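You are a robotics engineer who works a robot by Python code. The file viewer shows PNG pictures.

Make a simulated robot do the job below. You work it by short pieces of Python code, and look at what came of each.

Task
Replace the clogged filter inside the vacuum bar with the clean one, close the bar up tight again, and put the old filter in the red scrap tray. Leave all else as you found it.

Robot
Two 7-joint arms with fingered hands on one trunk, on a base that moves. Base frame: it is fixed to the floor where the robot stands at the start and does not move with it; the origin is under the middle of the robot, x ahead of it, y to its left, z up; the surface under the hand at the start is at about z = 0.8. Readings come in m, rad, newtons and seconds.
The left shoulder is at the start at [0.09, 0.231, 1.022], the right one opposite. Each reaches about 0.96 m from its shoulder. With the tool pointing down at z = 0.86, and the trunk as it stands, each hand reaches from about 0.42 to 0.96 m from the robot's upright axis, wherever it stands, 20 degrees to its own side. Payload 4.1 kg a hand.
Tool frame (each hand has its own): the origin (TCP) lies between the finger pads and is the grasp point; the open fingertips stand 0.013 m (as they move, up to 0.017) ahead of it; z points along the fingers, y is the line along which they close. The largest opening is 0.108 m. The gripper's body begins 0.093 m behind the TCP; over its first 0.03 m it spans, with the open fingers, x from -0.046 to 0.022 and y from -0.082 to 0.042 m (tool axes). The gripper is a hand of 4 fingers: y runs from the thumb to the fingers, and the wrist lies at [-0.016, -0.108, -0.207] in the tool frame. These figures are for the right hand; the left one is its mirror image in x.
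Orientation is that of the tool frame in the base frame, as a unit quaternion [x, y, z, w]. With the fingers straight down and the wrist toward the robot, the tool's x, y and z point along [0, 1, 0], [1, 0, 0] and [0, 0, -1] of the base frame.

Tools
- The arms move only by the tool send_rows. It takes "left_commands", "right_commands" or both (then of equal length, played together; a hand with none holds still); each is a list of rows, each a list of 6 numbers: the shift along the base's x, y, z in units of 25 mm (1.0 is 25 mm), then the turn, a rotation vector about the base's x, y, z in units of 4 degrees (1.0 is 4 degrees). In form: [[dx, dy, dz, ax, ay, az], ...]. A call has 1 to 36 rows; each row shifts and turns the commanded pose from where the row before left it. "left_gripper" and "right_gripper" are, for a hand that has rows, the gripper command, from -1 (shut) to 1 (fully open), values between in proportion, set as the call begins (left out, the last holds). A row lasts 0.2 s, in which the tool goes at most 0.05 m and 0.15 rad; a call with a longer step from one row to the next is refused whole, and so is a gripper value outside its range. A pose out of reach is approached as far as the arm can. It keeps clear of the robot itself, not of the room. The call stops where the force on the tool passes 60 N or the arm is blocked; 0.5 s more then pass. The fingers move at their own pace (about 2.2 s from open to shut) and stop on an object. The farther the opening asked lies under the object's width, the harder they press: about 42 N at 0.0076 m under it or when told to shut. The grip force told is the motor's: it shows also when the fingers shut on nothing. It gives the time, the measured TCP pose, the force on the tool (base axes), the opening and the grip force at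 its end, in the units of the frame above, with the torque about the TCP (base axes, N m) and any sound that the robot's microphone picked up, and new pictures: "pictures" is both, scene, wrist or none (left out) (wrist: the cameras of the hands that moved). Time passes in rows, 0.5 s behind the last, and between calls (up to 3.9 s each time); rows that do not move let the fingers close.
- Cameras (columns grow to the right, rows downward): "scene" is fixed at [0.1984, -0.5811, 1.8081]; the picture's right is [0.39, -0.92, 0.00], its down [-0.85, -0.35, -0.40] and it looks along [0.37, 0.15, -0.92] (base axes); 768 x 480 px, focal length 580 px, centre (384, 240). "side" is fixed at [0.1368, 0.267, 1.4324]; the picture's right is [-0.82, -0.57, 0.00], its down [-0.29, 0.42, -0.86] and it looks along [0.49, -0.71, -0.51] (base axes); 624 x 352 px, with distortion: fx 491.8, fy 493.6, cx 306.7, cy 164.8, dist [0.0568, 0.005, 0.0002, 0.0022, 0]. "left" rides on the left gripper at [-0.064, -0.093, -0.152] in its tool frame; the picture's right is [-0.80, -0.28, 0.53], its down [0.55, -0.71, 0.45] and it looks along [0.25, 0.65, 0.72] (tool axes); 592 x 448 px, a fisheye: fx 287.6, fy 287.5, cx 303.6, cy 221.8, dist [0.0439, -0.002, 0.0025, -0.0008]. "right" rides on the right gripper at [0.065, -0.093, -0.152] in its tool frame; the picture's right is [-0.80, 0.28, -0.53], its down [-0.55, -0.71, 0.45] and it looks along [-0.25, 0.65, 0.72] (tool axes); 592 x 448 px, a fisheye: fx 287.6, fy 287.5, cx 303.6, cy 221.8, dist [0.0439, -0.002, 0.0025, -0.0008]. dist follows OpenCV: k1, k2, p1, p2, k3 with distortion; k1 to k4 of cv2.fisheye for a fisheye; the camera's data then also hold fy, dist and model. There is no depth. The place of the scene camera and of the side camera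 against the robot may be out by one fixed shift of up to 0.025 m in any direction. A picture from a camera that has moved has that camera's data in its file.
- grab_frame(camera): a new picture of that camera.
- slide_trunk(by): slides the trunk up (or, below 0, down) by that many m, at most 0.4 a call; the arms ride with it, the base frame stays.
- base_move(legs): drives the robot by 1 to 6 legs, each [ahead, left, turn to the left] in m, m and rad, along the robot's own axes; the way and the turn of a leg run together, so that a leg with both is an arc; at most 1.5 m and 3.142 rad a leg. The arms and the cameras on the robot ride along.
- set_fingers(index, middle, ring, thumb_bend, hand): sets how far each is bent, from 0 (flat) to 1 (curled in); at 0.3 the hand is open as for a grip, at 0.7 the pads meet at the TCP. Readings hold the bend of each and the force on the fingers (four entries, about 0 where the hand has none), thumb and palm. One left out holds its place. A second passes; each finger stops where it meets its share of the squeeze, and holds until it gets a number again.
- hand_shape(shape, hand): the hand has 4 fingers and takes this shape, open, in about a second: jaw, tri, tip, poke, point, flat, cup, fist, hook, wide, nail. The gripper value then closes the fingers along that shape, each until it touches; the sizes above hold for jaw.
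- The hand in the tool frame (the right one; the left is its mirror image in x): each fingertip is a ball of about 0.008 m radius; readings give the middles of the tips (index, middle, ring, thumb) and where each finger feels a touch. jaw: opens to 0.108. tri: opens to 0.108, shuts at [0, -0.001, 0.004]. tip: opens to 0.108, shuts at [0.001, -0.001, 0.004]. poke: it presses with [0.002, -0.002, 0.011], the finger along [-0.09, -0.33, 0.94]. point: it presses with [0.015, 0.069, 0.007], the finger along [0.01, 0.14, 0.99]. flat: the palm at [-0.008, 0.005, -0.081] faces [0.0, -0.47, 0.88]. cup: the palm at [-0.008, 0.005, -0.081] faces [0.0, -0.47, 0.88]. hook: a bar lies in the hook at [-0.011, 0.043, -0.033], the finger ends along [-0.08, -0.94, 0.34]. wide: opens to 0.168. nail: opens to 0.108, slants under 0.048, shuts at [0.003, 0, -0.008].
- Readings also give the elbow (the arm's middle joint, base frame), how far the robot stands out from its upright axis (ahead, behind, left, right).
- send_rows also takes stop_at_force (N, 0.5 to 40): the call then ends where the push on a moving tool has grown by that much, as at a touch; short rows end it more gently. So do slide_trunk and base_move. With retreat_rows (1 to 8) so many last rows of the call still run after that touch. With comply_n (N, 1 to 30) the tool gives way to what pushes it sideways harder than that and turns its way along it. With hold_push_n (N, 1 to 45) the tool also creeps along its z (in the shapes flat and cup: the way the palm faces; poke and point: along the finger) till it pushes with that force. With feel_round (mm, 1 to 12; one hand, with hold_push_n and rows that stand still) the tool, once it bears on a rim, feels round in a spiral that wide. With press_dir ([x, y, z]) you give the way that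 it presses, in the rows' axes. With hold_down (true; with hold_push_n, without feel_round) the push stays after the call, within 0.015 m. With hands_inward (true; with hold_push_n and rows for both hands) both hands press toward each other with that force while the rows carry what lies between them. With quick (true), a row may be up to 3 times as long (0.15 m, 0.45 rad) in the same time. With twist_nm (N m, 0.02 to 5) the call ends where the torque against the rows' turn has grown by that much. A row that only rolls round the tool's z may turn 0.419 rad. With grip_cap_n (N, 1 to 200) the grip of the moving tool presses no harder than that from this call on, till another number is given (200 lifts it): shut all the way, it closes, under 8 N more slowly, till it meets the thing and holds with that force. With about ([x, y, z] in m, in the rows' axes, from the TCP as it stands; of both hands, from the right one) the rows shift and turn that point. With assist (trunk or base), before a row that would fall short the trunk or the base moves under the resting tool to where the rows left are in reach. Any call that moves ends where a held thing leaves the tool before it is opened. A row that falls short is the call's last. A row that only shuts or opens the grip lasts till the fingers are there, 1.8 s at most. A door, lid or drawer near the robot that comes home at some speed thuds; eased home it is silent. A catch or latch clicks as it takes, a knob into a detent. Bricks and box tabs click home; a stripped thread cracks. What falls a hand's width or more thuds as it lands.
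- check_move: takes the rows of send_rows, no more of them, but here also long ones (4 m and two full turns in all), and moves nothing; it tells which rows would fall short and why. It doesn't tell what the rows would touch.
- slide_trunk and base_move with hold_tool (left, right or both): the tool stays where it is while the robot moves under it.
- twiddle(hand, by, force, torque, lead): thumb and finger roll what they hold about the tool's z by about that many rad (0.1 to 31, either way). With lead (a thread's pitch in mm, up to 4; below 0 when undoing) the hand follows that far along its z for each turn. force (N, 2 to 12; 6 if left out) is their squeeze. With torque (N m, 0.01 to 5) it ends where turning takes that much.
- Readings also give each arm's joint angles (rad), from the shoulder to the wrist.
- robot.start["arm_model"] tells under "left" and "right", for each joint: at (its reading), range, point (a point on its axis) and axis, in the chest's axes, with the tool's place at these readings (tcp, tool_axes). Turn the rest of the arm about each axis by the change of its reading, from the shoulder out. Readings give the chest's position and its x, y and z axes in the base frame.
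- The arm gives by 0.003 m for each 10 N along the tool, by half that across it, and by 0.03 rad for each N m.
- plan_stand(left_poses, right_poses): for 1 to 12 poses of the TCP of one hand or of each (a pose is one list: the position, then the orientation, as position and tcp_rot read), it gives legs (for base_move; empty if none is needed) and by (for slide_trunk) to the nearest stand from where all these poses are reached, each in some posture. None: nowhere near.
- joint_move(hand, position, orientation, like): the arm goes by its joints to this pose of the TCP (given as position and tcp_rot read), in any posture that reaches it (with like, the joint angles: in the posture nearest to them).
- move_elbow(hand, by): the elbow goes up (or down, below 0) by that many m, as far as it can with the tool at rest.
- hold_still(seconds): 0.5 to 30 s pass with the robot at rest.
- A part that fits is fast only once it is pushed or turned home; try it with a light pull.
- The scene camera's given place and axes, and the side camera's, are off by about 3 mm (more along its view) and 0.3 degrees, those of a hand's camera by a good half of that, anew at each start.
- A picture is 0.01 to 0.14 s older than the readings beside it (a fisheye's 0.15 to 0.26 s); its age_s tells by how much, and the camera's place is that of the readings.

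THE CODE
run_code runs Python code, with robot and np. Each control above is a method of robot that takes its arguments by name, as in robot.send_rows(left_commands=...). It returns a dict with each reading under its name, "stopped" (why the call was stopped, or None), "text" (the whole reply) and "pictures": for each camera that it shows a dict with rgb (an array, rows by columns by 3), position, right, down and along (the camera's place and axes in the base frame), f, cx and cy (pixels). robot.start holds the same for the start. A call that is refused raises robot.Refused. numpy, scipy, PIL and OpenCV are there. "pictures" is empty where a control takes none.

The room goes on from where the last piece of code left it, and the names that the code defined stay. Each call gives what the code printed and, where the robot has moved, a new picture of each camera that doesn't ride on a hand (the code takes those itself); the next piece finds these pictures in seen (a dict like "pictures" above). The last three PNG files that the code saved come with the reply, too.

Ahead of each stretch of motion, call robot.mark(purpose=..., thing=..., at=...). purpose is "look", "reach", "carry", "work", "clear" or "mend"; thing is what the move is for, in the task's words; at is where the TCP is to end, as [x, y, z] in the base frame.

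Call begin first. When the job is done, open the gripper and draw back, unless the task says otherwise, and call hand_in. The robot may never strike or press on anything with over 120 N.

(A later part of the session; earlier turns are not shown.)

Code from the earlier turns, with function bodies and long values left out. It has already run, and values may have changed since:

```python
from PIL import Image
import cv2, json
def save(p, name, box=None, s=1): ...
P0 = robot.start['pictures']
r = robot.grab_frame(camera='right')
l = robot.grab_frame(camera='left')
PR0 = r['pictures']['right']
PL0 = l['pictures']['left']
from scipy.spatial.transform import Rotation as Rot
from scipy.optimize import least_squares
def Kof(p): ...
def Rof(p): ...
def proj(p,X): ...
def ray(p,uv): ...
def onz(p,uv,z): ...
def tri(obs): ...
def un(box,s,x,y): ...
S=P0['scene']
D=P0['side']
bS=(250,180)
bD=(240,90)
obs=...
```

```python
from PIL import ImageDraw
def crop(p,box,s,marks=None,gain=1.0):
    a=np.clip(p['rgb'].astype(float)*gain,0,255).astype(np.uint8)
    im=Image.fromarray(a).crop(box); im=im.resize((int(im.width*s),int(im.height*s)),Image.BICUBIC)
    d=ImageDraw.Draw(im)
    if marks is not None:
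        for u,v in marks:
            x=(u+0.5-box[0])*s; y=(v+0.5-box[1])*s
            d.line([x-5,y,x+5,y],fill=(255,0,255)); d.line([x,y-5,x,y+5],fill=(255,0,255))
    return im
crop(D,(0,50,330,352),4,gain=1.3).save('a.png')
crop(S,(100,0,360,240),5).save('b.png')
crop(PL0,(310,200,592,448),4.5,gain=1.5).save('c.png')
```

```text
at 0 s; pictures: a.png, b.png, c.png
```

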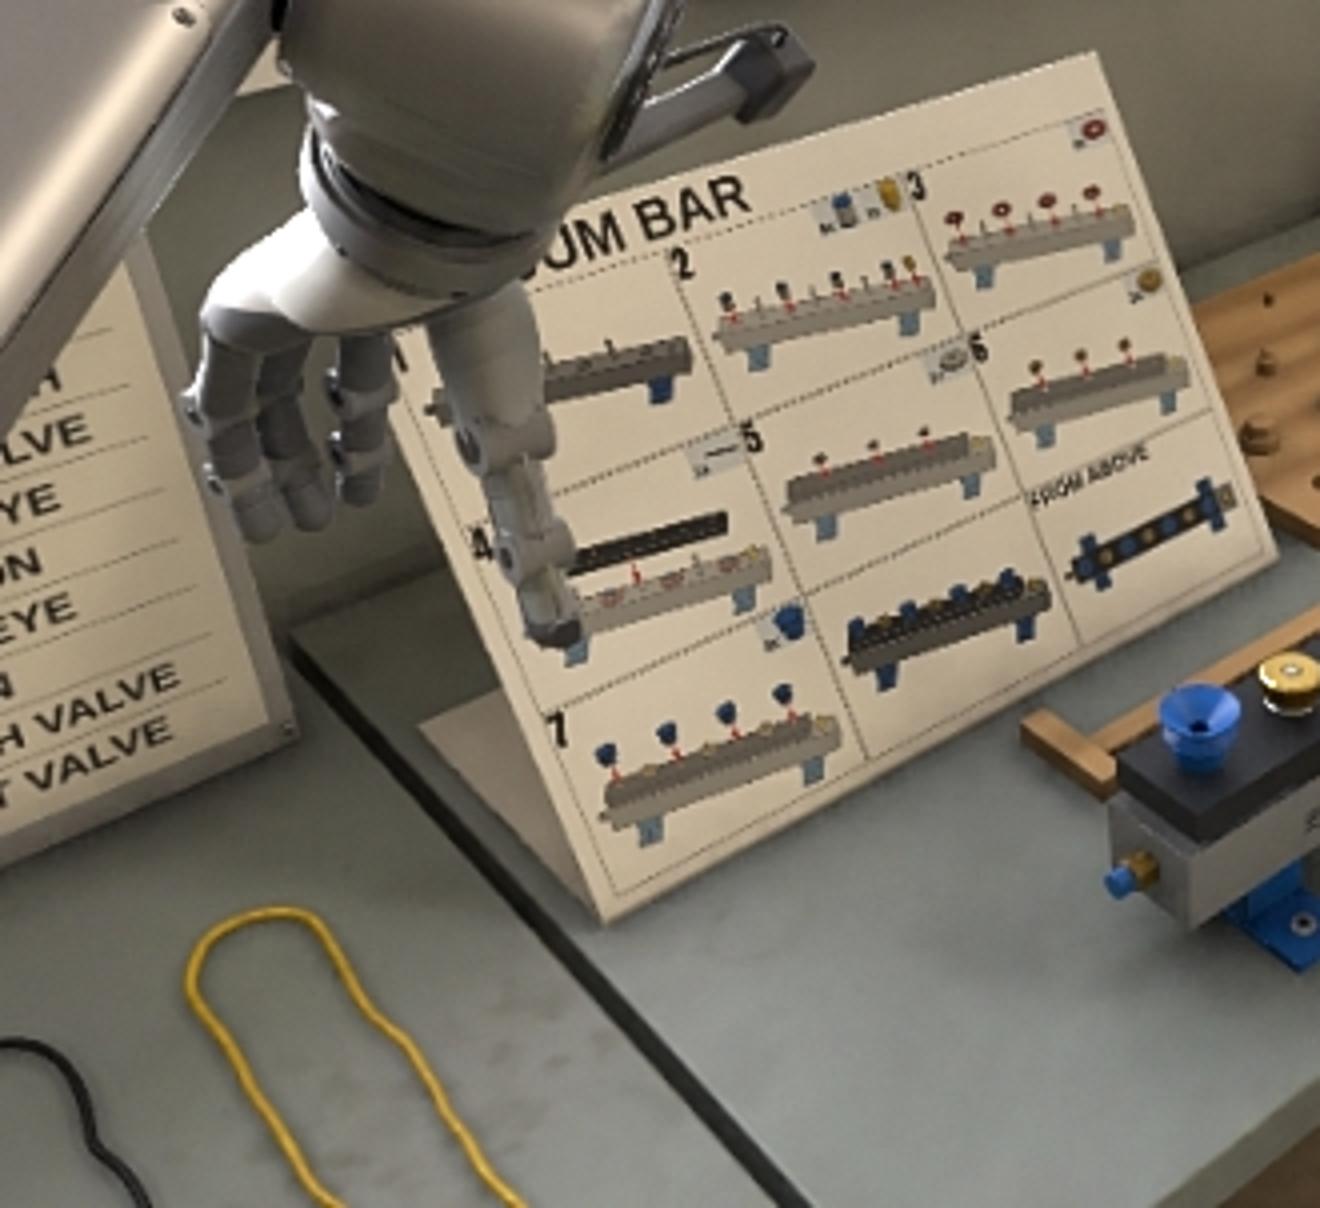

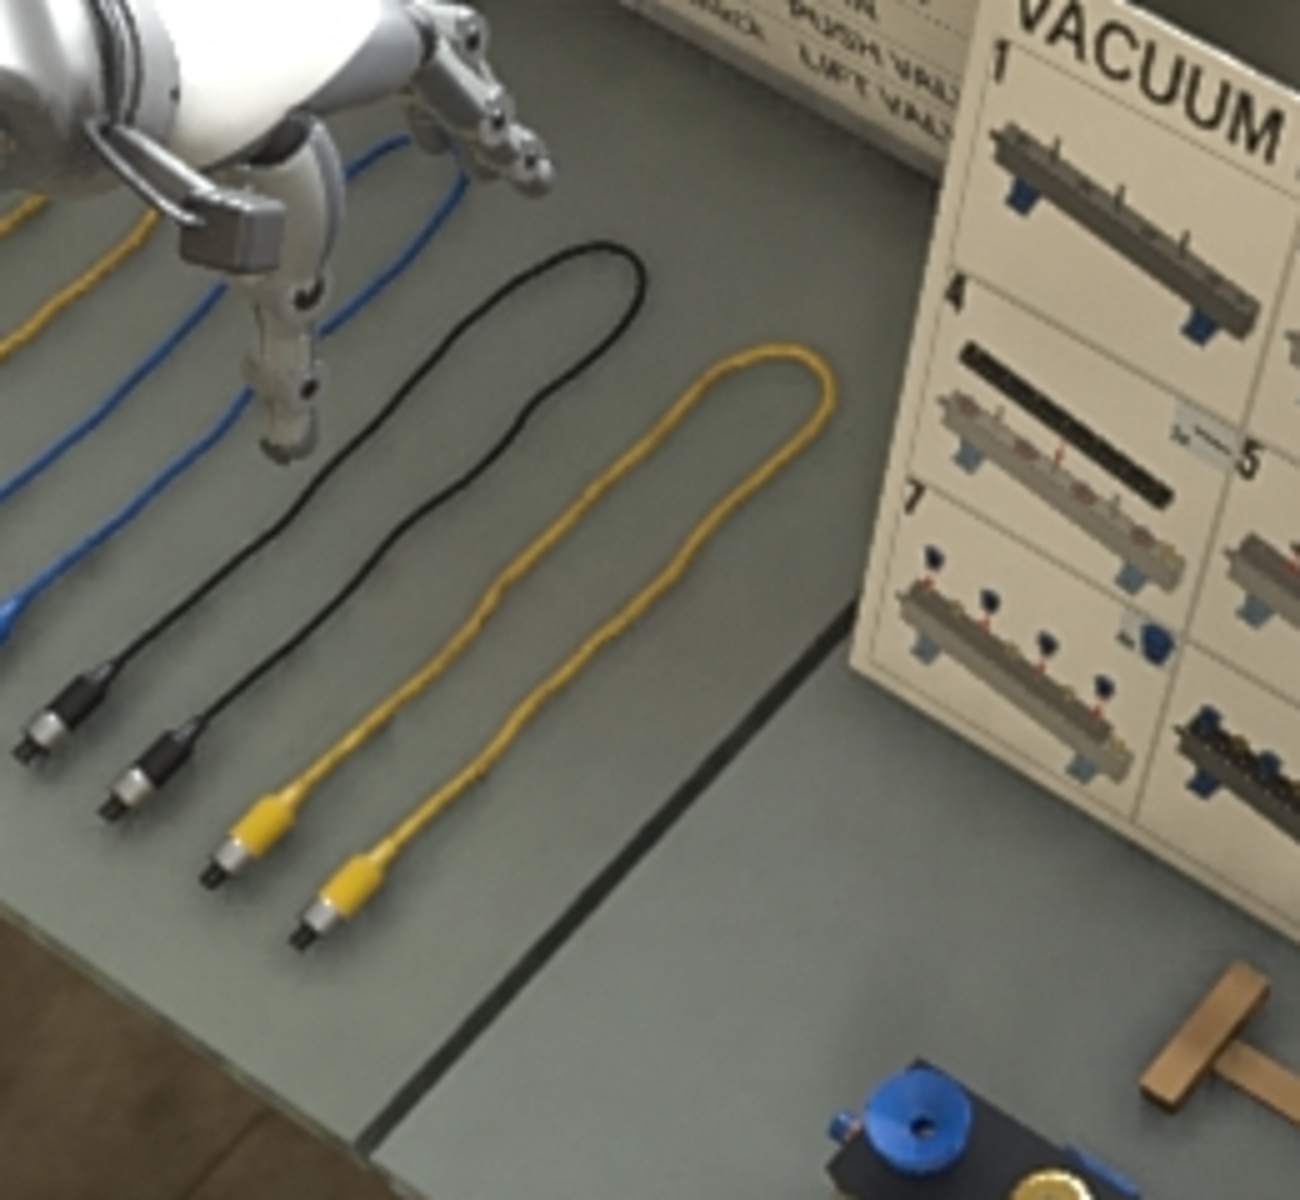

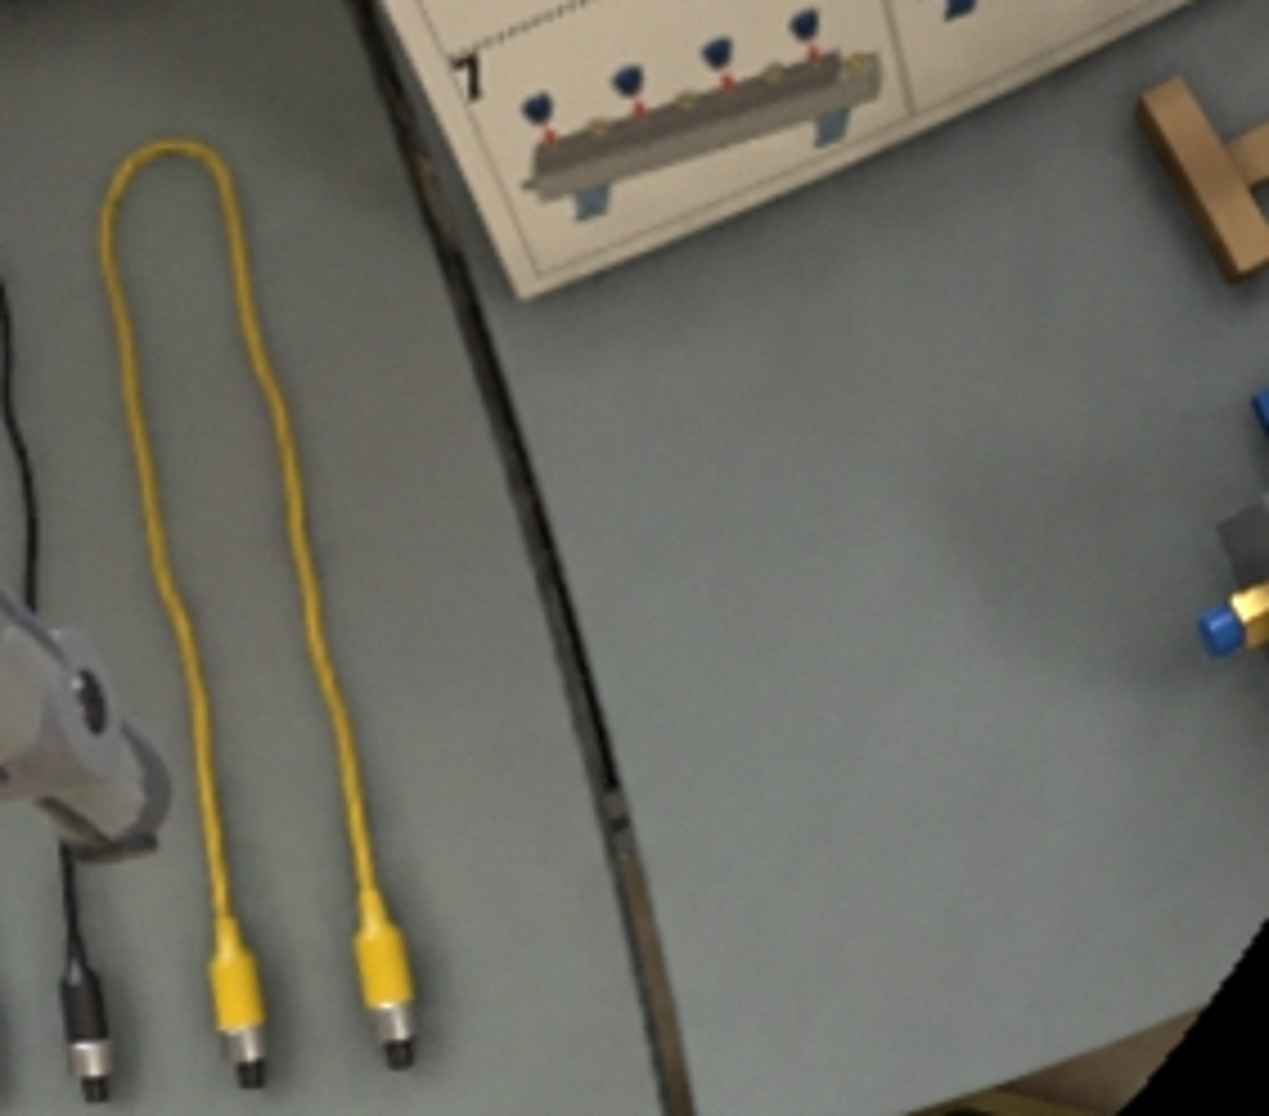

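```python
VIEWS={'S':(S,'S'),'D':(D,'D'),'R0':(PR0,'R'),'L0':(PL0,'L')}
OBS=[]
def add(view,org,s,d,sig=0.4):
    for k,xy in d.items(): OBS.append((view,k,np.array(un(org,s,*xy)),sig))
add('S',(260,0),5,dict(iseal=(1152,584),inut=(1047,803),iwash=(720,617),icup=(356,643),iplug=(805,390),r1=(858,492),r2=(928,542),r3=(999,594),r4=(1070,644),k1=(134,558),k2=(190,601),k3=(247,644),k4=(304,687),m1=(809,725),m2=(876,774),m3=(943,823),cardTR=(1257,503)))
add('D',(0,50),4,dict(iseal=(1093,129),inut=(1149,280),iwash=(953,359),icup=(790,622),iplug=(891,193),r1=(955,218),r2=(1002,209),r3=(1047,201),r4=(1091,192),k1=(606,755),k2=(668,734),k3=(727,713),k4=(783,694),m1=(1036,367),m2=(1081,356),m3=(1124,345),cardTR=(1096,51)))
add('R0',(150,0),5,dict(iseal=(1099,365),inut=(907,557),iwash=(601,286),icup=(168,261),iplug=(788,93),r1=(811,195),r2=(871,260),r3=(932,328),r4=(992,398),k3=(50,255),k4=(89,302),m1=(658,416),m2=(717,484),m3=(777,552),cardTR=(1229,322)))
add('L0',(340,0),5,dict(iwash=(1102,405),icup=(772,908),iplug=(982,62),r1=(1105,111),k1=(447,1120),k2=(548,1089),k3=(648,1058),k4=(744,1027),m1=(1242,423)))
add('S',(100,0),5,dict(y1=(233,855),y2=(322,917),b2=(131,788)),0.6)
add('L0',(310,200),4.5,dict(y1=(243,1044),y2=(392,1021),b2=(90,1058)),0.6)
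add('S',(250,180),5,dict(n1=(299,309),n2=(565,483),boltL=(197,457),c1=(168,218),c2=(428,388),c3=(702,569),plug=(1107,860)))
add('D',(240,90),5,dict(n1=(414,637),n2=(621,515),n3=(801,411),boltL=(429,954),boltR=(941,597),c1=(299,683),c2=(523,557),c3=(716,446),c4=(885,347),plug=(943,366)))
add('S',(250,180),5,dict(c4=(993,755)),1.0)
add('R0',(50,70),4.5,dict(n1=(305,263),n2=(595,563),n3=(945,890),boltL=(130,497),boltR=(886,1237),c1=(192,121),c2=(444,382),c3=(776,714)))
add('S',(440,130),4,dict(h1=(166,465),h2=(297,545),h4=(573,712),h5=(737,813),filt=(443,613),bFL=(60,470),bFR=(812,928),bBR=(1049,475),trBL=(430,840),trBR=(731,1047),trFR=(603,1258),trFL=(299,1037)))
add('D',(240,90),5,dict(h1=(463,402),h2=(562,351),h4=(740,259),h5=(832,211),filt=(655,273),bFL=(447,464),bFR=(935,207),bBR=(577,61),trBR=(1029,237),trFR=(1204,308)))
add('R0',(0,0),2,dict(h5=(824,626),trFL=(668,741),trFR=(795,829),trBR=(831,730),bFR=(842,676),bFL=(557,413)),1.2)
def corr(p,x,kind,shift):
    q=dict(p); R=Rof(p)
    q['position']=np.array(p['position'])+R.T@x[:3]+(shift if kind in 'SD' else 0)
    R2=Rot.from_rotvec(x[3:6]).as_matrix()@R
    q['right'],q['down'],q['along']=R2
    return q
KINDS=['S','D','R','L']
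PRI={}  # extra priors: name -> (xyz, sig3)
def bundle(verbose=True):
    global CAL,PTS
    names=sorted({o[1] for o in OBS if sum(1 for q in OBS if q[1]==o[1])>1 or o[1] in PRI})
    X0=[]
    for n in names:
        ob=[(VIEWS[v][0],uv) for v,k,uv,s in OBS if k==n]
        X0.append(PRI[n][0] if n in PRI else tri(ob)[0])
    hv=[v for v in VIEWS if VIEWS[v][1] in 'RL']
    idx={n:i for i,n in enumerate(names)}
    grp={v:[o for o in OBS if o[0]==v and o[1] in idx] for v in VIEWS}
    nb=27+6*len(hv)
    def cam(x,v):
        p,k=VIEWS[v]; i=KINDS.index(k); c=x[3+6*i:9+6*i].copy()
        if v in hv: j=hv.index(v); c=c+x[27+6*j:33+6*j]
        return corr(p,c,k,x[:3])
    def res(x):
        out=[x[:3]/0.015]
        for i,k in enumerate(KINDS):
            c=x[3+6*i:9+6*i]; m=1 if k in 'SD' else 0.55
            out+= [c[:3]/(np.array([.002,.002,.004])*m), c[3:]/(0.0035*m)]
        for j in range(len(hv)):
            c=x[27+6*j:33+6*j]; out+=[c[:3]/0.0003,c[3:]/0.001]
        P=x[nb:].reshape(-1,3)
        for n,(m,sg) in PRI.items():
            if n in idx: out.append((P[idx[n]]-m)/np.array(sg))
        for v,g in grp.items():
            if g: out.append(((proj(cam(x,v),P[[idx[o[1]] for o in g]])-np.array([o[2] for o in g]))/np.array([o[3] for o in g])[:,None]).ravel())
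        return np.concatenate(out)
    sol=least_squares(res,np.r_[np.zeros(nb),np.ravel(X0)],loss='soft_l1',f_scale=2,x_scale=0.001)
    x=sol.x; CAL={'shift':x[:3],**{k:x[3+6*i:9+6*i] for i,k in enumerate(KINDS)}}
    PTS={n:x[nb+3*i:nb+3*i+3] for n,i in idx.items()}
    cov=np.linalg.inv(sol.jac.T@sol.jac); sd=np.sqrt(np.diag(cov))
    if verbose:
        print('rms',np.sqrt(np.mean(sol.fun**2))); print(CAL)
        for v,g in grp.items():
            for o in g:
                e=proj(cam(x,v),PTS[o[1]])[0]-o[2]
                if np.linalg.norm(e)>2.5*o[3]: print('  big',v,o[1],e)
    return {n:sd[nb+3*i:nb+3*i+3] for n,i in idx.items()}
def C(p,kind): return corr(p,CAL[kind],kind,CAL['shift'])
sd=bundle()
for n in PTS: print(n,PTS[n],sd[n]*1000)
```

```text
rms 0.4187306393591119
{'shift': array([ 0.012 ,  0.0081, -0.0031]), 'S': array([-0.0002,  0.0001, -0.    , -0.0011, -0.0015,  0.0003]), 'D': array([-0.0003, -0.0001,  0.0009,  0.0006, -0.    ,  0.0008]), 'R': array([ 0.0008, -0.0002,  0.    , -0.0002, -0.0003, -0.002 ]), 'L': array([ 0.    ,  0.0008,  0.0007,  0.001 , -0.    ,  0.0004])}
  big D bFR [-1.3453 -0.28  ]
b2 [0.5774 0.1353 0.811 ] [1.8053 3.3333 5.1018]
bBR [ 0.8198 -0.9567  0.8158] [3.0774 3.5242 3.5294]
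bFL [ 0.6463 -0.5338  0.8128] [1.8301 1.5658 2.4499]
bFR [ 0.5696 -0.903   0.8126] [2.0865 2.949  3.0484]
boltL [ 0.4866 -0.2706  0.8082] [1.4205 1.1743 2.0801]
boltR [ 0.4231 -0.575   0.8065] [1.5148 1.6642 2.6166]
c1 [ 0.5303 -0.2558  0.9163] [1.4489 1.171  1.8258]
c2 [ 0.5081 -0.3622  0.917 ] [1.4289 1.1215 1.8354]
c3 [ 0.4855 -0.47    0.9154] [1.4393 1.1895 1.9129]
c4 [ 0.4633 -0.5772  0.9153] [1.6521 2.0923 2.2359]
cardTR [ 0.8022 -0.5403  1.065 ] [2.1276 1.4184 1.6568]
filt [ 0.6378 -0.7144  0.8343] [1.9272 2.1159 2.6292]
h1 [ 0.6658 -0.5785  0.817 ] [1.9083 1.7014 2.5196]
h2 [ 0.6512 -0.6463  0.8172] [1.9183 1.9017 2.6   ]
h4 [ 0.6232 -0.783   0.8163] [1.9691 2.4102 2.819 ]
h5 [ 0.6065 -0.8606  0.8163] [2.0005 2.7548 2.9055]
icup [ 0.757  -0.2367  0.8796] [1.8923 1.1294 1.9916]
inut [ 0.7439 -0.5078  0.9552] [1.9847 1.3621 1.8675]
iplug [ 0.8145 -0.3867  1.0315] [1.9981 1.1945 1.6133]
iseal [ 0.7871 -0.5174  1.0301] [2.0753 1.3698 1.7014]
iwash [ 0.7712 -0.377   0.9551] [1.905  1.1714 1.7637]
k1 [ 0.7692 -0.1338  0.8631] [2.0241 1.218  2.2276]
k2 [ 0.7613 -0.1616  0.8601] [1.9921 1.1907 2.2224]
k3 [ 0.7537 -0.1897  0.8569] [1.9051 1.1589 2.0855]
k4 [ 0.7458 -0.2171  0.8541] [1.877  1.1401 2.0741]
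m1 [ 0.7522 -0.4186  0.9382] [1.8803 1.2167 1.8094]
m2 [ 0.7448 -0.4469  0.9346] [1.9645 1.2554 1.8994]
m3 [ 0.7372 -0.475   0.9316] [1.9586 1.3021 1.9208]
n1 [ 0.5195 -0.3086  0.9088] [1.4224 1.1255 1.7987]
n2 [ 0.497  -0.4162  0.9084] [1.4289 1.1356 1.8739]
n3 [ 0.475  -0.5243  0.9073] [1.5378 1.3534 2.1316]
plug [ 0.4536 -0.6225  0.8874] [1.5154 1.6879 2.197 ]
r1 [ 0.7971 -0.4138  1.013 ] [1.9614 1.2121 1.6432]
r2 [ 0.7895 -0.4419  1.0097] [2.0529 1.242  1.722 ]
r3 [ 0.7819 -0.4701  1.0062] [2.0554 1.2838 1.7368]
r4 [ 0.7744 -0.4981  1.0031] [2.043  1.3328 1.7493]
trBR [ 0.505  -0.8795  0.8228] [1.7776 2.766  2.8202]
trFL [ 0.4436 -0.7153  0.8062] [1.8898 2.192  4.7026]
trFR [ 0.404  -0.8509  0.8249] [1.6891 2.5738 2.7352]
y1 [0.5662 0.0824 0.8115] [1.7179 2.6246 4.5656]
y2 [0.5564 0.0363 0.8096] [1.6588 2.1154 4.1272]
at 0 s; pictures: none, as the robot has not moved
```

```python
Sc=C(S,'S'); Dc=C(D,'D'); Rc=C(PR0,'R')
O=PTS['n2'].copy(); O[2]=0
U=PTS['n3']-PTS['n1']; U[2]=0; U/=np.linalg.norm(U); V=np.array([-U[1],U[0],0]); Z=np.array([0,0,1.])
print(U,V,np.degrees(np.arctan2(V[1],V[0])))
def B(u,v,z): return O+U*u+V*v+Z*z
def toB(X): X=np.array(X)-O; return np.array([X@U,X@V,X[2]])
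def warp(p,fn,a0,a1,b0,b1,res,gain=1.0,grid=0.01):
    # fn(a,b)->3D ; a to the right, b upward
    a=np.arange(a0,a1,res); b=np.arange(b1,b0,-res); A,Bb=np.meshgrid(a,b)
    X=fn(A.ravel()[:,None],Bb.ravel()[:,None]); uv=proj(p,X).astype(np.float32)
    im=cv2.remap(p['rgb'],uv[:,0].reshape(A.shape),uv[:,1].reshape(A.shape),cv2.INTER_CUBIC)
    im=Image.fromarray(np.clip(im*float(gain),0,255).astype(np.uint8)); d=ImageDraw.Draw(im)
    if grid:
        for t in np.arange(np.ceil(a0/grid),a1/grid):
            x=(t*grid-a0)/res; d.line([x,0,x,6],fill=(255,255,0)); d.text((x+2,6),str(int(round(t*grid*1000))),fill=(255,255,0))
            for s in np.arange(np.ceil(b0/grid),b1/grid):
                y=(b1-s*grid)/res; d.ellipse([x-1,y-1,x+1,y+1],fill=(255,0,255))
        for s in np.arange(np.ceil(b0/grid),b1/grid):
            y=(b1-s*grid)/res; d.text((2,y-5),str(int(round(s*grid*1000))),fill=(255,255,0))
    return im
def stack(ims,horiz=False):
    W=sum(i.width for i in ims) if horiz else max(i.width for i in ims); H=max(i.height for i in ims) if horiz else sum(i.height for i in ims)
    o=Image.new('RGB',(W,H)); t=0
    for i in ims:
        o.paste(i,(t,0) if horiz else (0,t)); t+= i.width if horiz else i.height
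    return o
for n in ['c1','c2','c3','c4','plug','filt','h1','h2','h4','h5','boltL','boltR']: print(n,toB(PTS[n]))
print('cover corner FL top', toB(tri([(Sc,un((250,180),5,78,268)),(Dc,un((240,90),5,297,817)),(Rc,un((50,70),4.5,66,178))])[0]))
print('cover corner BL top', toB(tri([(Sc,un((250,180),5,168,159)),(Dc,un((240,90),5,199,739))])[0]))
print('cover corner FR top', toB(tri([(Sc,un((250,180),5,1000,885)),(Dc,un((240,90),5,967,398))])[0]))
print('body corner FR top', toB(tri([(Sc,un((250,180),5,1120,978)),(Dc,un((240,90),5,1020,408))])[0]))
print('rest L back-left', toB(tri([(Sc,un((250,180),5,493,62)),(Dc,un((240,90),5,76,704)),(Rc,un((50,70),4.5,566,223))])[0]))
print('rest R back-right', toB(tri([(Sc,un((250,180),5,1141,466)),(Dc,un((240,90),5,572,428)),(Rc,un((50,70),4.5,1135,757))])[0]))
stack([warp(Sc,lambda a,b:B(a,b,0.89),-0.22,0.26,-0.05,0.05,0.0003,grid=0.02),warp(Rc,lambda a,b:B(a,b,0.89),-0.22,0.26,-0.05,0.05,0.0003,1.3,grid=0.02),warp(Dc,lambda a,b:B(a,b,0.89),-0.22,0.26,-0.05,0.05,0.0003,1.3,grid=0.02)]).save('a.png')
stack([warp(Dc,lambda a,b:B(a,-0.025,b),-0.22,0.26,0.80,0.93,0.0003,1.8,grid=0.02),warp(Rc,lambda a,b:B(a,-0.025,b),-0.22,0.26,0.80,0.93,0.0003,1.8,grid=0.02)]).save('b.png')
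warp(Sc,lambda a,b:B(a,b,0.816),-0.25,0.52,-0.12,0.50,0.0006,grid=0.04).save('c.png')
```

```text
[-0.2021 -0.9794  0.    ] [ 0.9794 -0.2021  0.    ] -11.660067970038472
c1 [-0.1638  0.0002  0.9163]
c2 [-0.0551 -0.0001  0.917 ]
c3 [ 0.055  -0.0004  0.9154]
c4 [ 0.1644 -0.0005  0.9153]
plug [ 0.2107 -0.0008  0.8874]
filt [0.2635 0.1981 0.8343]
h1 [0.1248 0.1981 0.817 ]
h2 [0.1942 0.1975 0.8172]
h4 [0.3337 0.1977 0.8163]
h5 [0.4131 0.1971 0.8163]
boltL [-0.1405 -0.0397  0.8082]
boltR [ 0.1705 -0.0403  0.8065]
cover corner FL top [-0.189  -0.0251  0.8902]
cover corner BL top [-0.1882  0.0249  0.8928]
cover corner FR top [ 0.187  -0.0282  0.8935]
body corner FR top [ 0.2339 -0.0264  0.8681]
rest L back-left [-0.1459  0.1527  0.8114]
rest R back-right [0.1465 0.1491 0.8156]
at 0 s; pictures: a.png, b.png, c.png
```

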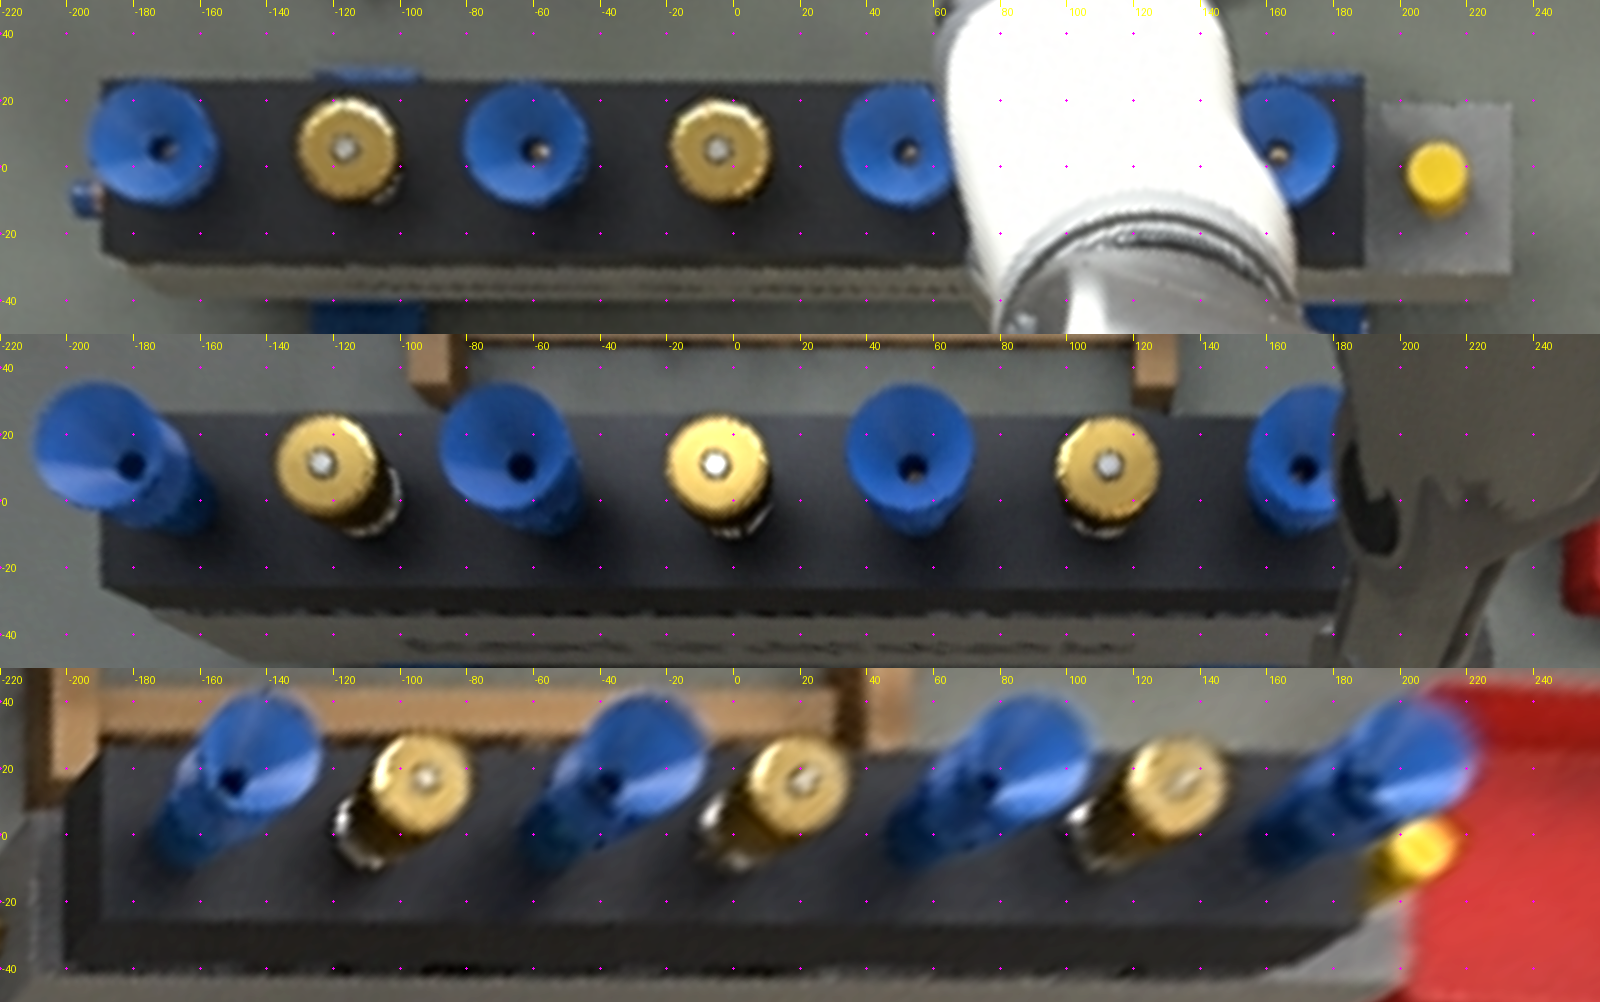

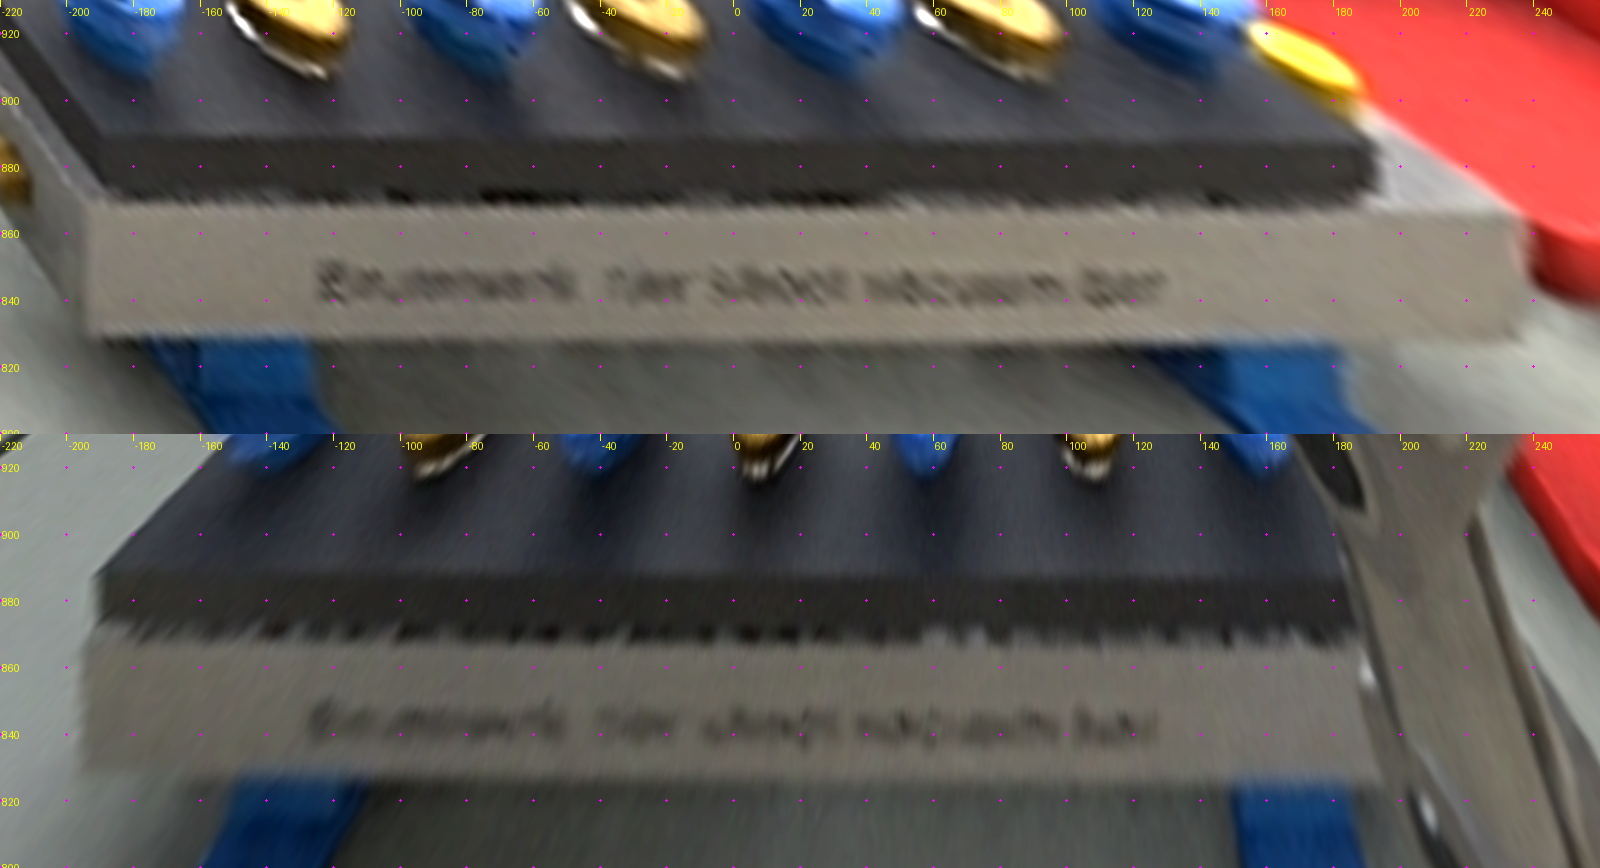

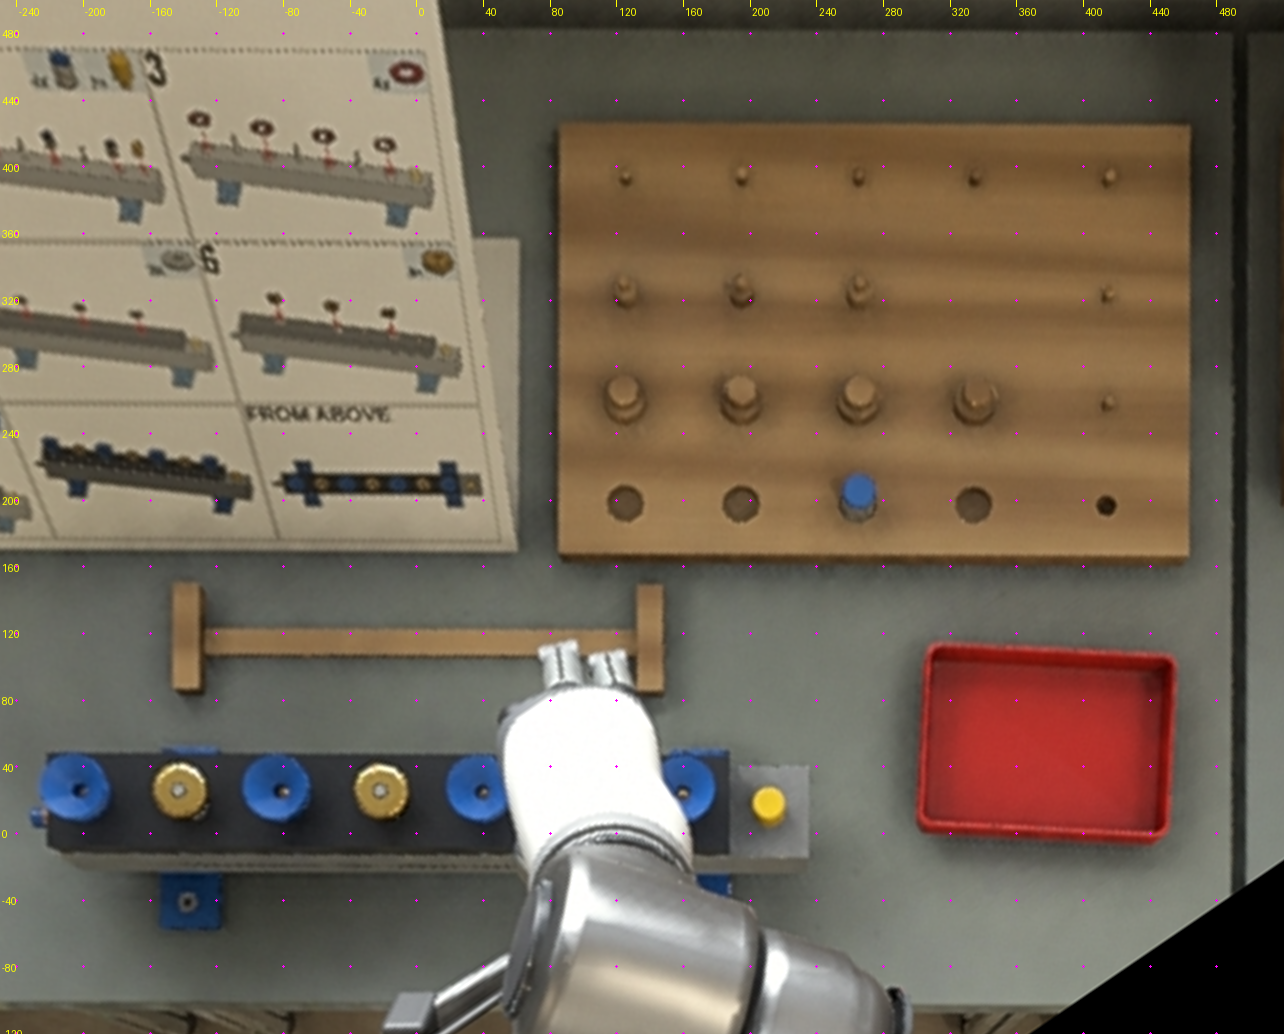

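```python
def Rtool(yaw_deg):  # tool down, y axis at this yaw from base x
    a=np.radians(yaw_deg); y=np.array([np.cos(a),np.sin(a),0]); z=np.array([0,0,-1.]); return Rot.from_matrix(np.c_[np.cross(y,z),y,z])
YAW=np.degrees(np.arctan2(V[1],V[0]))
ST=robot.start
def rows_to(p0,R0,p1,R1,n):
    d=(np.array(p1)-p0)/n/0.025; w=(R1*R0.inv()).as_rotvec()/n/np.radians(4)
    return [list(map(float,np.r_[d,w]))]*n
p0=np.array(ST['right_position']); R0=Rot.from_quat(ST['right_tcp_rot'])
tests={'n3':(B(.11,0,.90),YAW),'n2':(B(0,0,.90),YAW),'n1':(B(-.11,0,.90),YAW),'c1':(B(-.165,0,.875),YAW),'c4':(B(.165,0,.875),YAW),
'rest':(B(0,.117,.825),YAW),'filt':(B(.2635,.198,.828),YAW-20),'filt0':(B(.2635,.198,.828),YAW),'tray':(B(.37,.05,.83),YAW-20),'sealpost':(B(.195,.257,.83),YAW-10),
'wpin1':(B(.125,.32,.83),YAW-10),'wpin3':(B(.265,.32,.83),YAW-20),'npin':(B(.415,.257,.83),YAW-25),'park':(B(.22,.11,.81),YAW)}
for k,(p,y) in tests.items():
    c=robot.check_move(right_commands=rows_to(p0,R0,p,Rtool(y),8))
    print(k,p,c['text'][:400].replace('\n',' | '))
print(c.keys())
```

```text
n3 [ 0.4748 -0.524   0.9   ] every row is in reach | right fingertips at the last pose, as now bent (base frame): [[0.536, -0.528, 0.897], [0.533, -0.546, 0.897], [0.529, -0.564, 0.901], [0.413, -0.518, 0.899]]
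n2 [ 0.497  -0.4162  0.9   ] right hand would fall short: row 5, 6, 7, 8 (row 5: joint 2, 7 at its end (1 is at the shoulder); short by 0.01 m and 0.017 rad; another posture of the arm reaches the last pose; with assist the robot looks for a place from which the rows are in reach) | right fingertips at the last pose, as now bent (base frame): [[0.558, -0.42, 0.897], [0.555, -0.438, 0.897], [0.552, -0.456, 0.901], [0.436, -0.41,
n1 [ 0.5193 -0.3085  0.9   ] right hand would fall short: row 3, 4, 5, 6, 7, 8 (row 3: joint 2, 7 at its end (1 is at the shoulder); short by 0.008 m and 0.017 rad; another posture of the arm reaches the last pose; with assist the robot looks for a place from which the rows are in reach) | right fingertips at the last pose, as now bent (base frame): [[0.581, -0.312, 0.897], [0.578, -0.33, 0.897], [0.574, -0.348, 0.901], [0.458,
c1 [ 0.5304 -0.2546  0.875 ] right hand would fall short: row 3, 4, 5, 6, 7, 8 (row 3: joint 2, 7 at its end (1 is at the shoulder); short by 0.022 m and 0.035 rad; another posture of the arm reaches the last pose; with assist the robot looks for a place from which the rows are in reach) | right fingertips at the last pose, as now bent (base frame): [[0.591, -0.258, 0.872], [0.588, -0.277, 0.872], [0.585, -0.294, 0.876], [0.468
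c4 [ 0.4637 -0.5778  0.875 ] every row is in reach | right fingertips at the last pose, as now bent (base frame): [[0.525, -0.581, 0.872], [0.522, -0.6, 0.872], [0.518, -0.618, 0.876], [0.402, -0.572, 0.874]]
rest [ 0.6116 -0.4399  0.825 ] right hand would fall short: row 7, 8 (row 7: joint 2, 7 at its end (1 is at the shoulder); short by 0.025 m and 0.035 rad; another posture of the arm reaches the last pose; with assist the robot looks for a place from which the rows are in reach) | right fingertips at the last pose, as now bent (base frame): [[0.673, -0.444, 0.823], [0.67, -0.462, 0.823], [0.666, -0.48, 0.827], [0.55, -0.434, 0.824
filt [ 0.6377 -0.7143  0.828 ] every row is in reach | right fingertips at the last pose, as now bent (base frame): [[0.694, -0.739, 0.825], [0.685, -0.755, 0.825], [0.676, -0.771, 0.829], [0.582, -0.688, 0.827]]
filt0 [ 0.6377 -0.7143  0.828 ] every row is in reach | right fingertips at the last pose, as now bent (base frame): [[0.699, -0.718, 0.825], [0.696, -0.737, 0.825], [0.693, -0.754, 0.829], [0.576, -0.709, 0.827]]
tray [ 0.4712 -0.7887  0.83  ] every row is in reach | right fingertips at the last pose, as now bent (base frame): [[0.528, -0.813, 0.827], [0.519, -0.83, 0.827], [0.509, -0.845, 0.831], [0.416, -0.763, 0.829]]
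sealpost [ 0.7093 -0.6591  0.83  ] right hand would fall short: row 8 (row 8: joint 1, 2 at its end (1 is at the shoulder); short by 0.026 m and 0.017 rad; another posture of the arm reaches the last pose; with assist the robot looks for a place from which the rows are in reach) | right fingertips at the last pose, as now bent (base frame): [[0.769, -0.673, 0.827], [0.763, -0.691, 0.827], [0.756, -0.708, 0.831], [0.65, -0.643, 0.829]
wpin1 [ 0.7852 -0.6033  0.83  ] right hand would fall short: row 7, 8 (row 7: joint 1, 2 at its end (1 is at the shoulder); short by 0.028 m and 0.017 rad; another posture of the arm reaches the last pose; with assist the robot looks for a place from which the rows are in reach) | right fingertips at the last pose, as now bent (base frame): [[0.845, -0.617, 0.827], [0.839, -0.635, 0.827], [0.832, -0.652, 0.831], [0.726, -0.587, 0.
wpin3 [ 0.7569 -0.7404  0.83  ] right hand would fall short: row 7, 8 (row 7: joint 1, 2 at its end (1 is at the shoulder); short by 0.046 m and 0.052 rad; no clear posture reaches the last pose from here; it does with the base 0.1 m ahead and 0.0 to the left; it does with the tool turned by [-0.279, -0.454, 0.0] rad about the base axes; with assist the robot looks for a place from which the rows are in reach) | right fingertips a
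npin [ 0.6648 -0.8746  0.83  ] right hand would fall short: row 7, 8 (row 7: joint 1, 2 at its end (1 is at the shoulder); short by 0.056 m and 0.07 rad; no clear posture reaches the last pose from here; it does with the base 0.071 m ahead and -0.071 to the left; it does with the tool turned by [-0.314, -0.419, 0.0] rad about the base axes; with assist the robot looks for a place from which the rows are in reach) | right fingerti
park [ 0.5603 -0.6539  0.81  ] every row is in reach | right fingertips at the last pose, as now bent (base frame): [[0.622, -0.657, 0.807], [0.619, -0.676, 0.807], [0.615, -0.694, 0.811], [0.499, -0.648, 0.809]]
dict_keys(['stopped', 'text', 'every row is in reach', 'right fingertips at the last pose, as now bent (base frame)', 'pictures'])
at 0 s; pictures: scene, side
```

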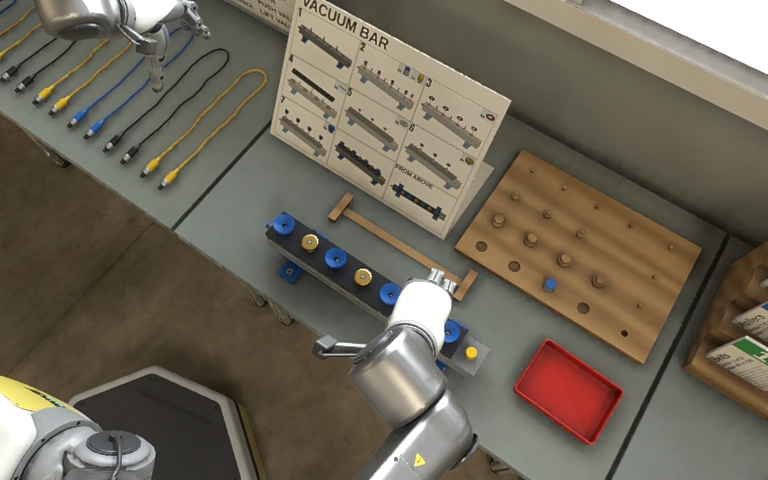

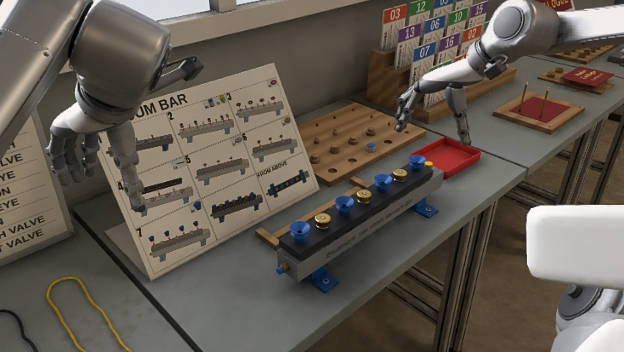

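```python
AM=robot.start['arm_model']
def fk(q,hand='right',chest=None,full=False):
    m=AM[hand]; R=np.eye(3); t=np.zeros(3); pts=[]; axs=[]
    for i in range(7):
        a=np.array(m['axis'][i]); a=a/np.linalg.norm(a); p=np.array(m['point'][i])
        pts.append(R@p+t); axs.append(R@a)
        Ri=Rot.from_rotvec(a*(q[i]-m['at'][i])).as_matrix()
        t=R@(p-Ri@p)+t; R=R@Ri
    T=np.array(m['tool_axes']).T
    cp=np.array(ST['chest position']) if chest is None else chest; CA=np.array(ST['chest axes']).T
    P=cp+CA@(R@np.array(m['tcp'])+t); Rr=CA@R@T
    if full: return P,Rr,[cp+CA@p for p in pts],[CA@a for a in axs]
    return P,Rr
print(fk(ST['right_joint angles']))
RNG=np.array(AM['right']['range'])
def ik(p,R,q0,chest=None,hand='right',wm=0.0,iters=60):
    q=np.array(q0,float); Rm=R.as_matrix(); mid=RNG.mean(1); half=(RNG[:,1]-RNG[:,0])/2
    for it in range(iters):
        P,Rr,pts,axs=fk(q,hand,chest,True)
        e=np.r_[p-P,0.3*Rot.from_matrix(Rm@Rr.T).as_rotvec()]
        J=np.array([np.r_[np.cross(a,P-c),0.3*a] for a,c in zip(axs,pts)]).T
        Ji=J.T@np.linalg.inv(J@J.T+1e-4*np.eye(6))
        dq=Ji@e
        if wm and it<iters-6:
            g=-((q-mid)/half)**7*wm; dq+=(np.eye(7)-Ji@J)@g
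        n=np.abs(dq).max()
        if n>0.3: dq*=0.3/n
        q=np.clip(q+dq,RNG[:,0],RNG[:,1])
    return q,np.linalg.norm(e),np.min(np.minimum(q-RNG[:,0],RNG[:,1]-q)),pts[3]
rng=np.random.default_rng(0)
for dz in [0,0.1,0.2]:
    ch=np.array(ST['chest position'])+[0,0,dz]
    sols=[]
    for i in range(25):
        q,e,mg,el=ik(B(0,0,.9),Rtool(YAW),rng.uniform(RNG[:,0],RNG[:,1]),ch,wm=0.5,iters=80)
        if e<1e-3 and not any(np.abs(q-s).max()<0.3 for s in sols): sols.append(q); print(dz,q.round(2),round(mg,2),el)
```

```text
(array([ 0.42  , -0.5243,  1.0138]), array([[ 0.0016,  1.    ,  0.0031],
       [ 1.    , -0.0016, -0.0018],
       [-0.0018,  0.0031, -1.    ]]))
0 [ 2.07 -0.05  1.91  2.09 -1.28 -1.42 -1.47] 0.36 [ 0.4204 -0.083   1.1534]
0 [ 0.56  1.84 -0.34  2.05 -1.69  1.16 -2.32] 0.46 [ 0.1186 -0.6042  1.1074]
0 [-0.17  2.04  0.24  2.01 -1.59  0.95 -2.3 ] 0.5 [ 0.1087 -0.5793  1.1673]
0 [ 0.58  1.93 -0.51  2.45  1.24 -1.08  1.25] 0.07 [ 0.1007 -0.5975  1.1314]
0 [ 0.16  2.01 -0.13  2.42  1.25 -0.99  1.28] 0.09 [ 0.0968 -0.586   1.1573]
0 [ 2.05 -0.09  2.04  2.47  2.02  1.47  1.33] 0.04 [ 0.4201 -0.0697  1.1375]
0 [-0.14  1.91  0.23  2.41  1.25 -1.1   1.24] 0.11 [ 0.101  -0.5988  1.1245]
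0 [ 1.38  1.93 -1.33  2.47  1.19 -1.09  1.25] 0.04 [ 0.1018 -0.5992  1.1292]
0 [ 1.5   1.89 -1.34  2.09 -1.7   1.09 -2.3 ] 0.42 [ 0.1152 -0.598   1.1312]
0.1 [ 1.79 -0.16  2.16  2.48  2.34  1.55  1.3 ] 0.04 [ 0.4417 -0.0731  1.132 ]
0.1 [ 0.55  1.78 -0.56  2.12 -1.92  1.01 -2.17] 0.39 [ 0.1324 -0.6101  1.1787]
0.1 [-0.51  2.12  0.1   2.39  0.76 -0.73  1.65] 0.12 [ 0.1356 -0.5707  1.2733]
0.1 [ 0.14  1.64 -0.27  2.45  0.89 -1.18  1.28] 0.07 [ 0.1172 -0.62    1.1184]
0.1 [ 0.48  1.82 -0.73  2.46  0.85 -1.01  1.41] 0.05 [ 0.1207 -0.6102  1.1839]
0.1 [ 1.06  1.86 -1.37  2.48  0.79 -0.95  1.46] 0.04 [ 0.1241 -0.6048  1.2054]
0.1 [-0.56  2.19  0.31  2.05 -1.84  0.64 -2.  ] 0.37 [ 0.1539 -0.5539  1.2938]
0.1 [ 1.33  1.83 -1.43  2.14 -1.94  0.91 -2.11] 0.37 [ 0.1381 -0.6005  1.2156]
0.1 [-0.47  2.53  0.02  2.05 -1.86  0.31 -1.74] 0.03 [ 0.1962 -0.4687  1.3718]
0.2 [ 0.01  1.06 -0.16  2.37  0.58 -1.46  0.94] 0.15 [ 0.1054 -0.5707  1.0024]
0.2 [ 0.99  1.7  -1.29  2.13 -2.23  0.85 -1.91] 0.39 [ 0.1724 -0.6052  1.2699]
0.2 [ 0.79  1.71 -1.39  2.38  0.44 -0.89  1.64] 0.14 [ 0.1549 -0.6115  1.2526]
0.2 [ 1.53 -0.25  2.24  2.38  2.65  1.55  1.35] 0.13 [ 0.4314 -0.073   1.1298]
0.2 [ 0.23  0.25  0.69  2.2  -2.81  1.92  2.91] 0.05 [ 0.1879 -0.35    0.8438]
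0.2 [-1.01  2.37  0.51  2.04 -2.32  0.54 -1.44] 0.15 [ 0.233  -0.5261  1.3787]
0.2 [-1.    2.33  0.19  2.22  0.13 -0.58  2.27] 0.15 [ 0.2175 -0.5406  1.3691]
0.2 [ 0.06  1.37 -0.39  2.37  0.59 -1.22  1.22] 0.14 [ 0.1122 -0.6116  1.1082]
at 0 s; pictures: none, as the robot has not moved
```

```python
tests['c1hi']=(B(-.165,0,.96),YAW); tests['n2hi']=(B(0,0,.97),YAW); tests['c2']=(B(-.055,0,.875),YAW)
for name,q0 in [('A',[0.56,1.84,-0.34,2.05,-1.69,1.16,-2.32]),('B',[0.48,1.82,-0.73,2.4,0.85,-1.01,1.41]),('cur',ST['right_joint angles'])]:
  for dz in [0,0.1,0.2]:
    ch=np.array(ST['chest position'])+[0,0,dz]; out=[]
    for k,(p,y) in tests.items():
        q,e,mg,el=ik(p,Rtool(y),q0,ch,wm=0.5,iters=50)
        out.append(f"{k}:{mg:.2f}" if e<1e-3 else f"{k}:X{e*1000:.0f}")
    print(name,dz,' '.join(out))
```

```text
A 0 n3:0.28 n2:0.46 n1:0.36 c1:0.35 c4:0.09 rest:0.61 filt:0.14 filt0:X129 tray:X55 sealpost:X12 wpin1:X11 wpin3:X158 npin:X167 park:X36 c1hi:0.44 n2hi:0.53 c2:0.37
A 0.1 n3:0.46 n2:0.39 n1:0.30 c1:0.31 c4:0.19 rest:0.75 filt:0.18 filt0:X143 tray:X14 sealpost:X11 wpin1:X13 wpin3:X153 npin:X391 park:X37 c1hi:0.34 n2hi:0.43 c2:0.33
A 0.2 n3:0.59 n2:0.40 n1:0.32 c1:0.34 c4:0.48 rest:0.67 filt:0.15 filt0:X186 tray:X25 sealpost:X37 wpin1:X57 wpin3:X337 npin:X437 park:X53 c1hi:0.31 n2hi:0.39 c2:0.36
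B 0 n3:0.20 n2:0.08 n1:X5 c1:X9 c4:0.29 rest:0.40 filt:0.98 filt0:1.03 tray:0.53 sealpost:0.94 wpin1:0.90 wpin3:X2 npin:X36 park:0.73 c1hi:0.04 n2hi:0.15 c2:0.01
B 0.1 n3:0.21 n2:0.06 n1:X8 c1:0.00 c4:0.33 rest:0.45 filt:1.10 filt0:1.10 tray:0.68 sealpost:1.11 wpin1:0.99 wpin3:X7 npin:X42 park:0.77 c1hi:X11 n2hi:0.07 c2:0.02
B 0.2 n3:0.31 n2:0.14 n1:0.08 c1:0.12 c4:0.46 rest:0.58 filt:1.23 filt0:1.15 tray:0.85 sealpost:1.09 wpin1:0.82 wpin3:X31 npin:X66 park:0.89 c1hi:0.02 n2hi:0.07 c2:0.13
cur 0 n3:X13 n2:0.09 n1:0.09 c1:0.10 c4:0.09 rest:0.19 filt:X11 filt0:X28 tray:0.26 sealpost:X78 wpin1:X199 wpin3:X258 npin:X391 park:0.23 c1hi:X185 n2hi:X102 c2:0.08
cur 0.1 n3:0.26 n2:0.12 n1:0.10 c1:0.01 c4:0.36 rest:0.05 filt:X114 filt0:X158 tray:0.01 sealpost:X178 wpin1:X266 wpin3:X352 npin:X355 park:X55 c1hi:0.10 n2hi:0.09 c2:0.13
cur 0.2 n3:0.38 n2:0.15 n1:0.01 c1:X86 c4:0.23 rest:X150 filt:X326 filt0:X283 tray:0.64 sealpost:X349 wpin1:X360 wpin3:X430 npin:X474 park:X431 c1hi:X3 n2hi:0.16 c2:X4
at 0 s; pictures: none, as the robot has not moved
```

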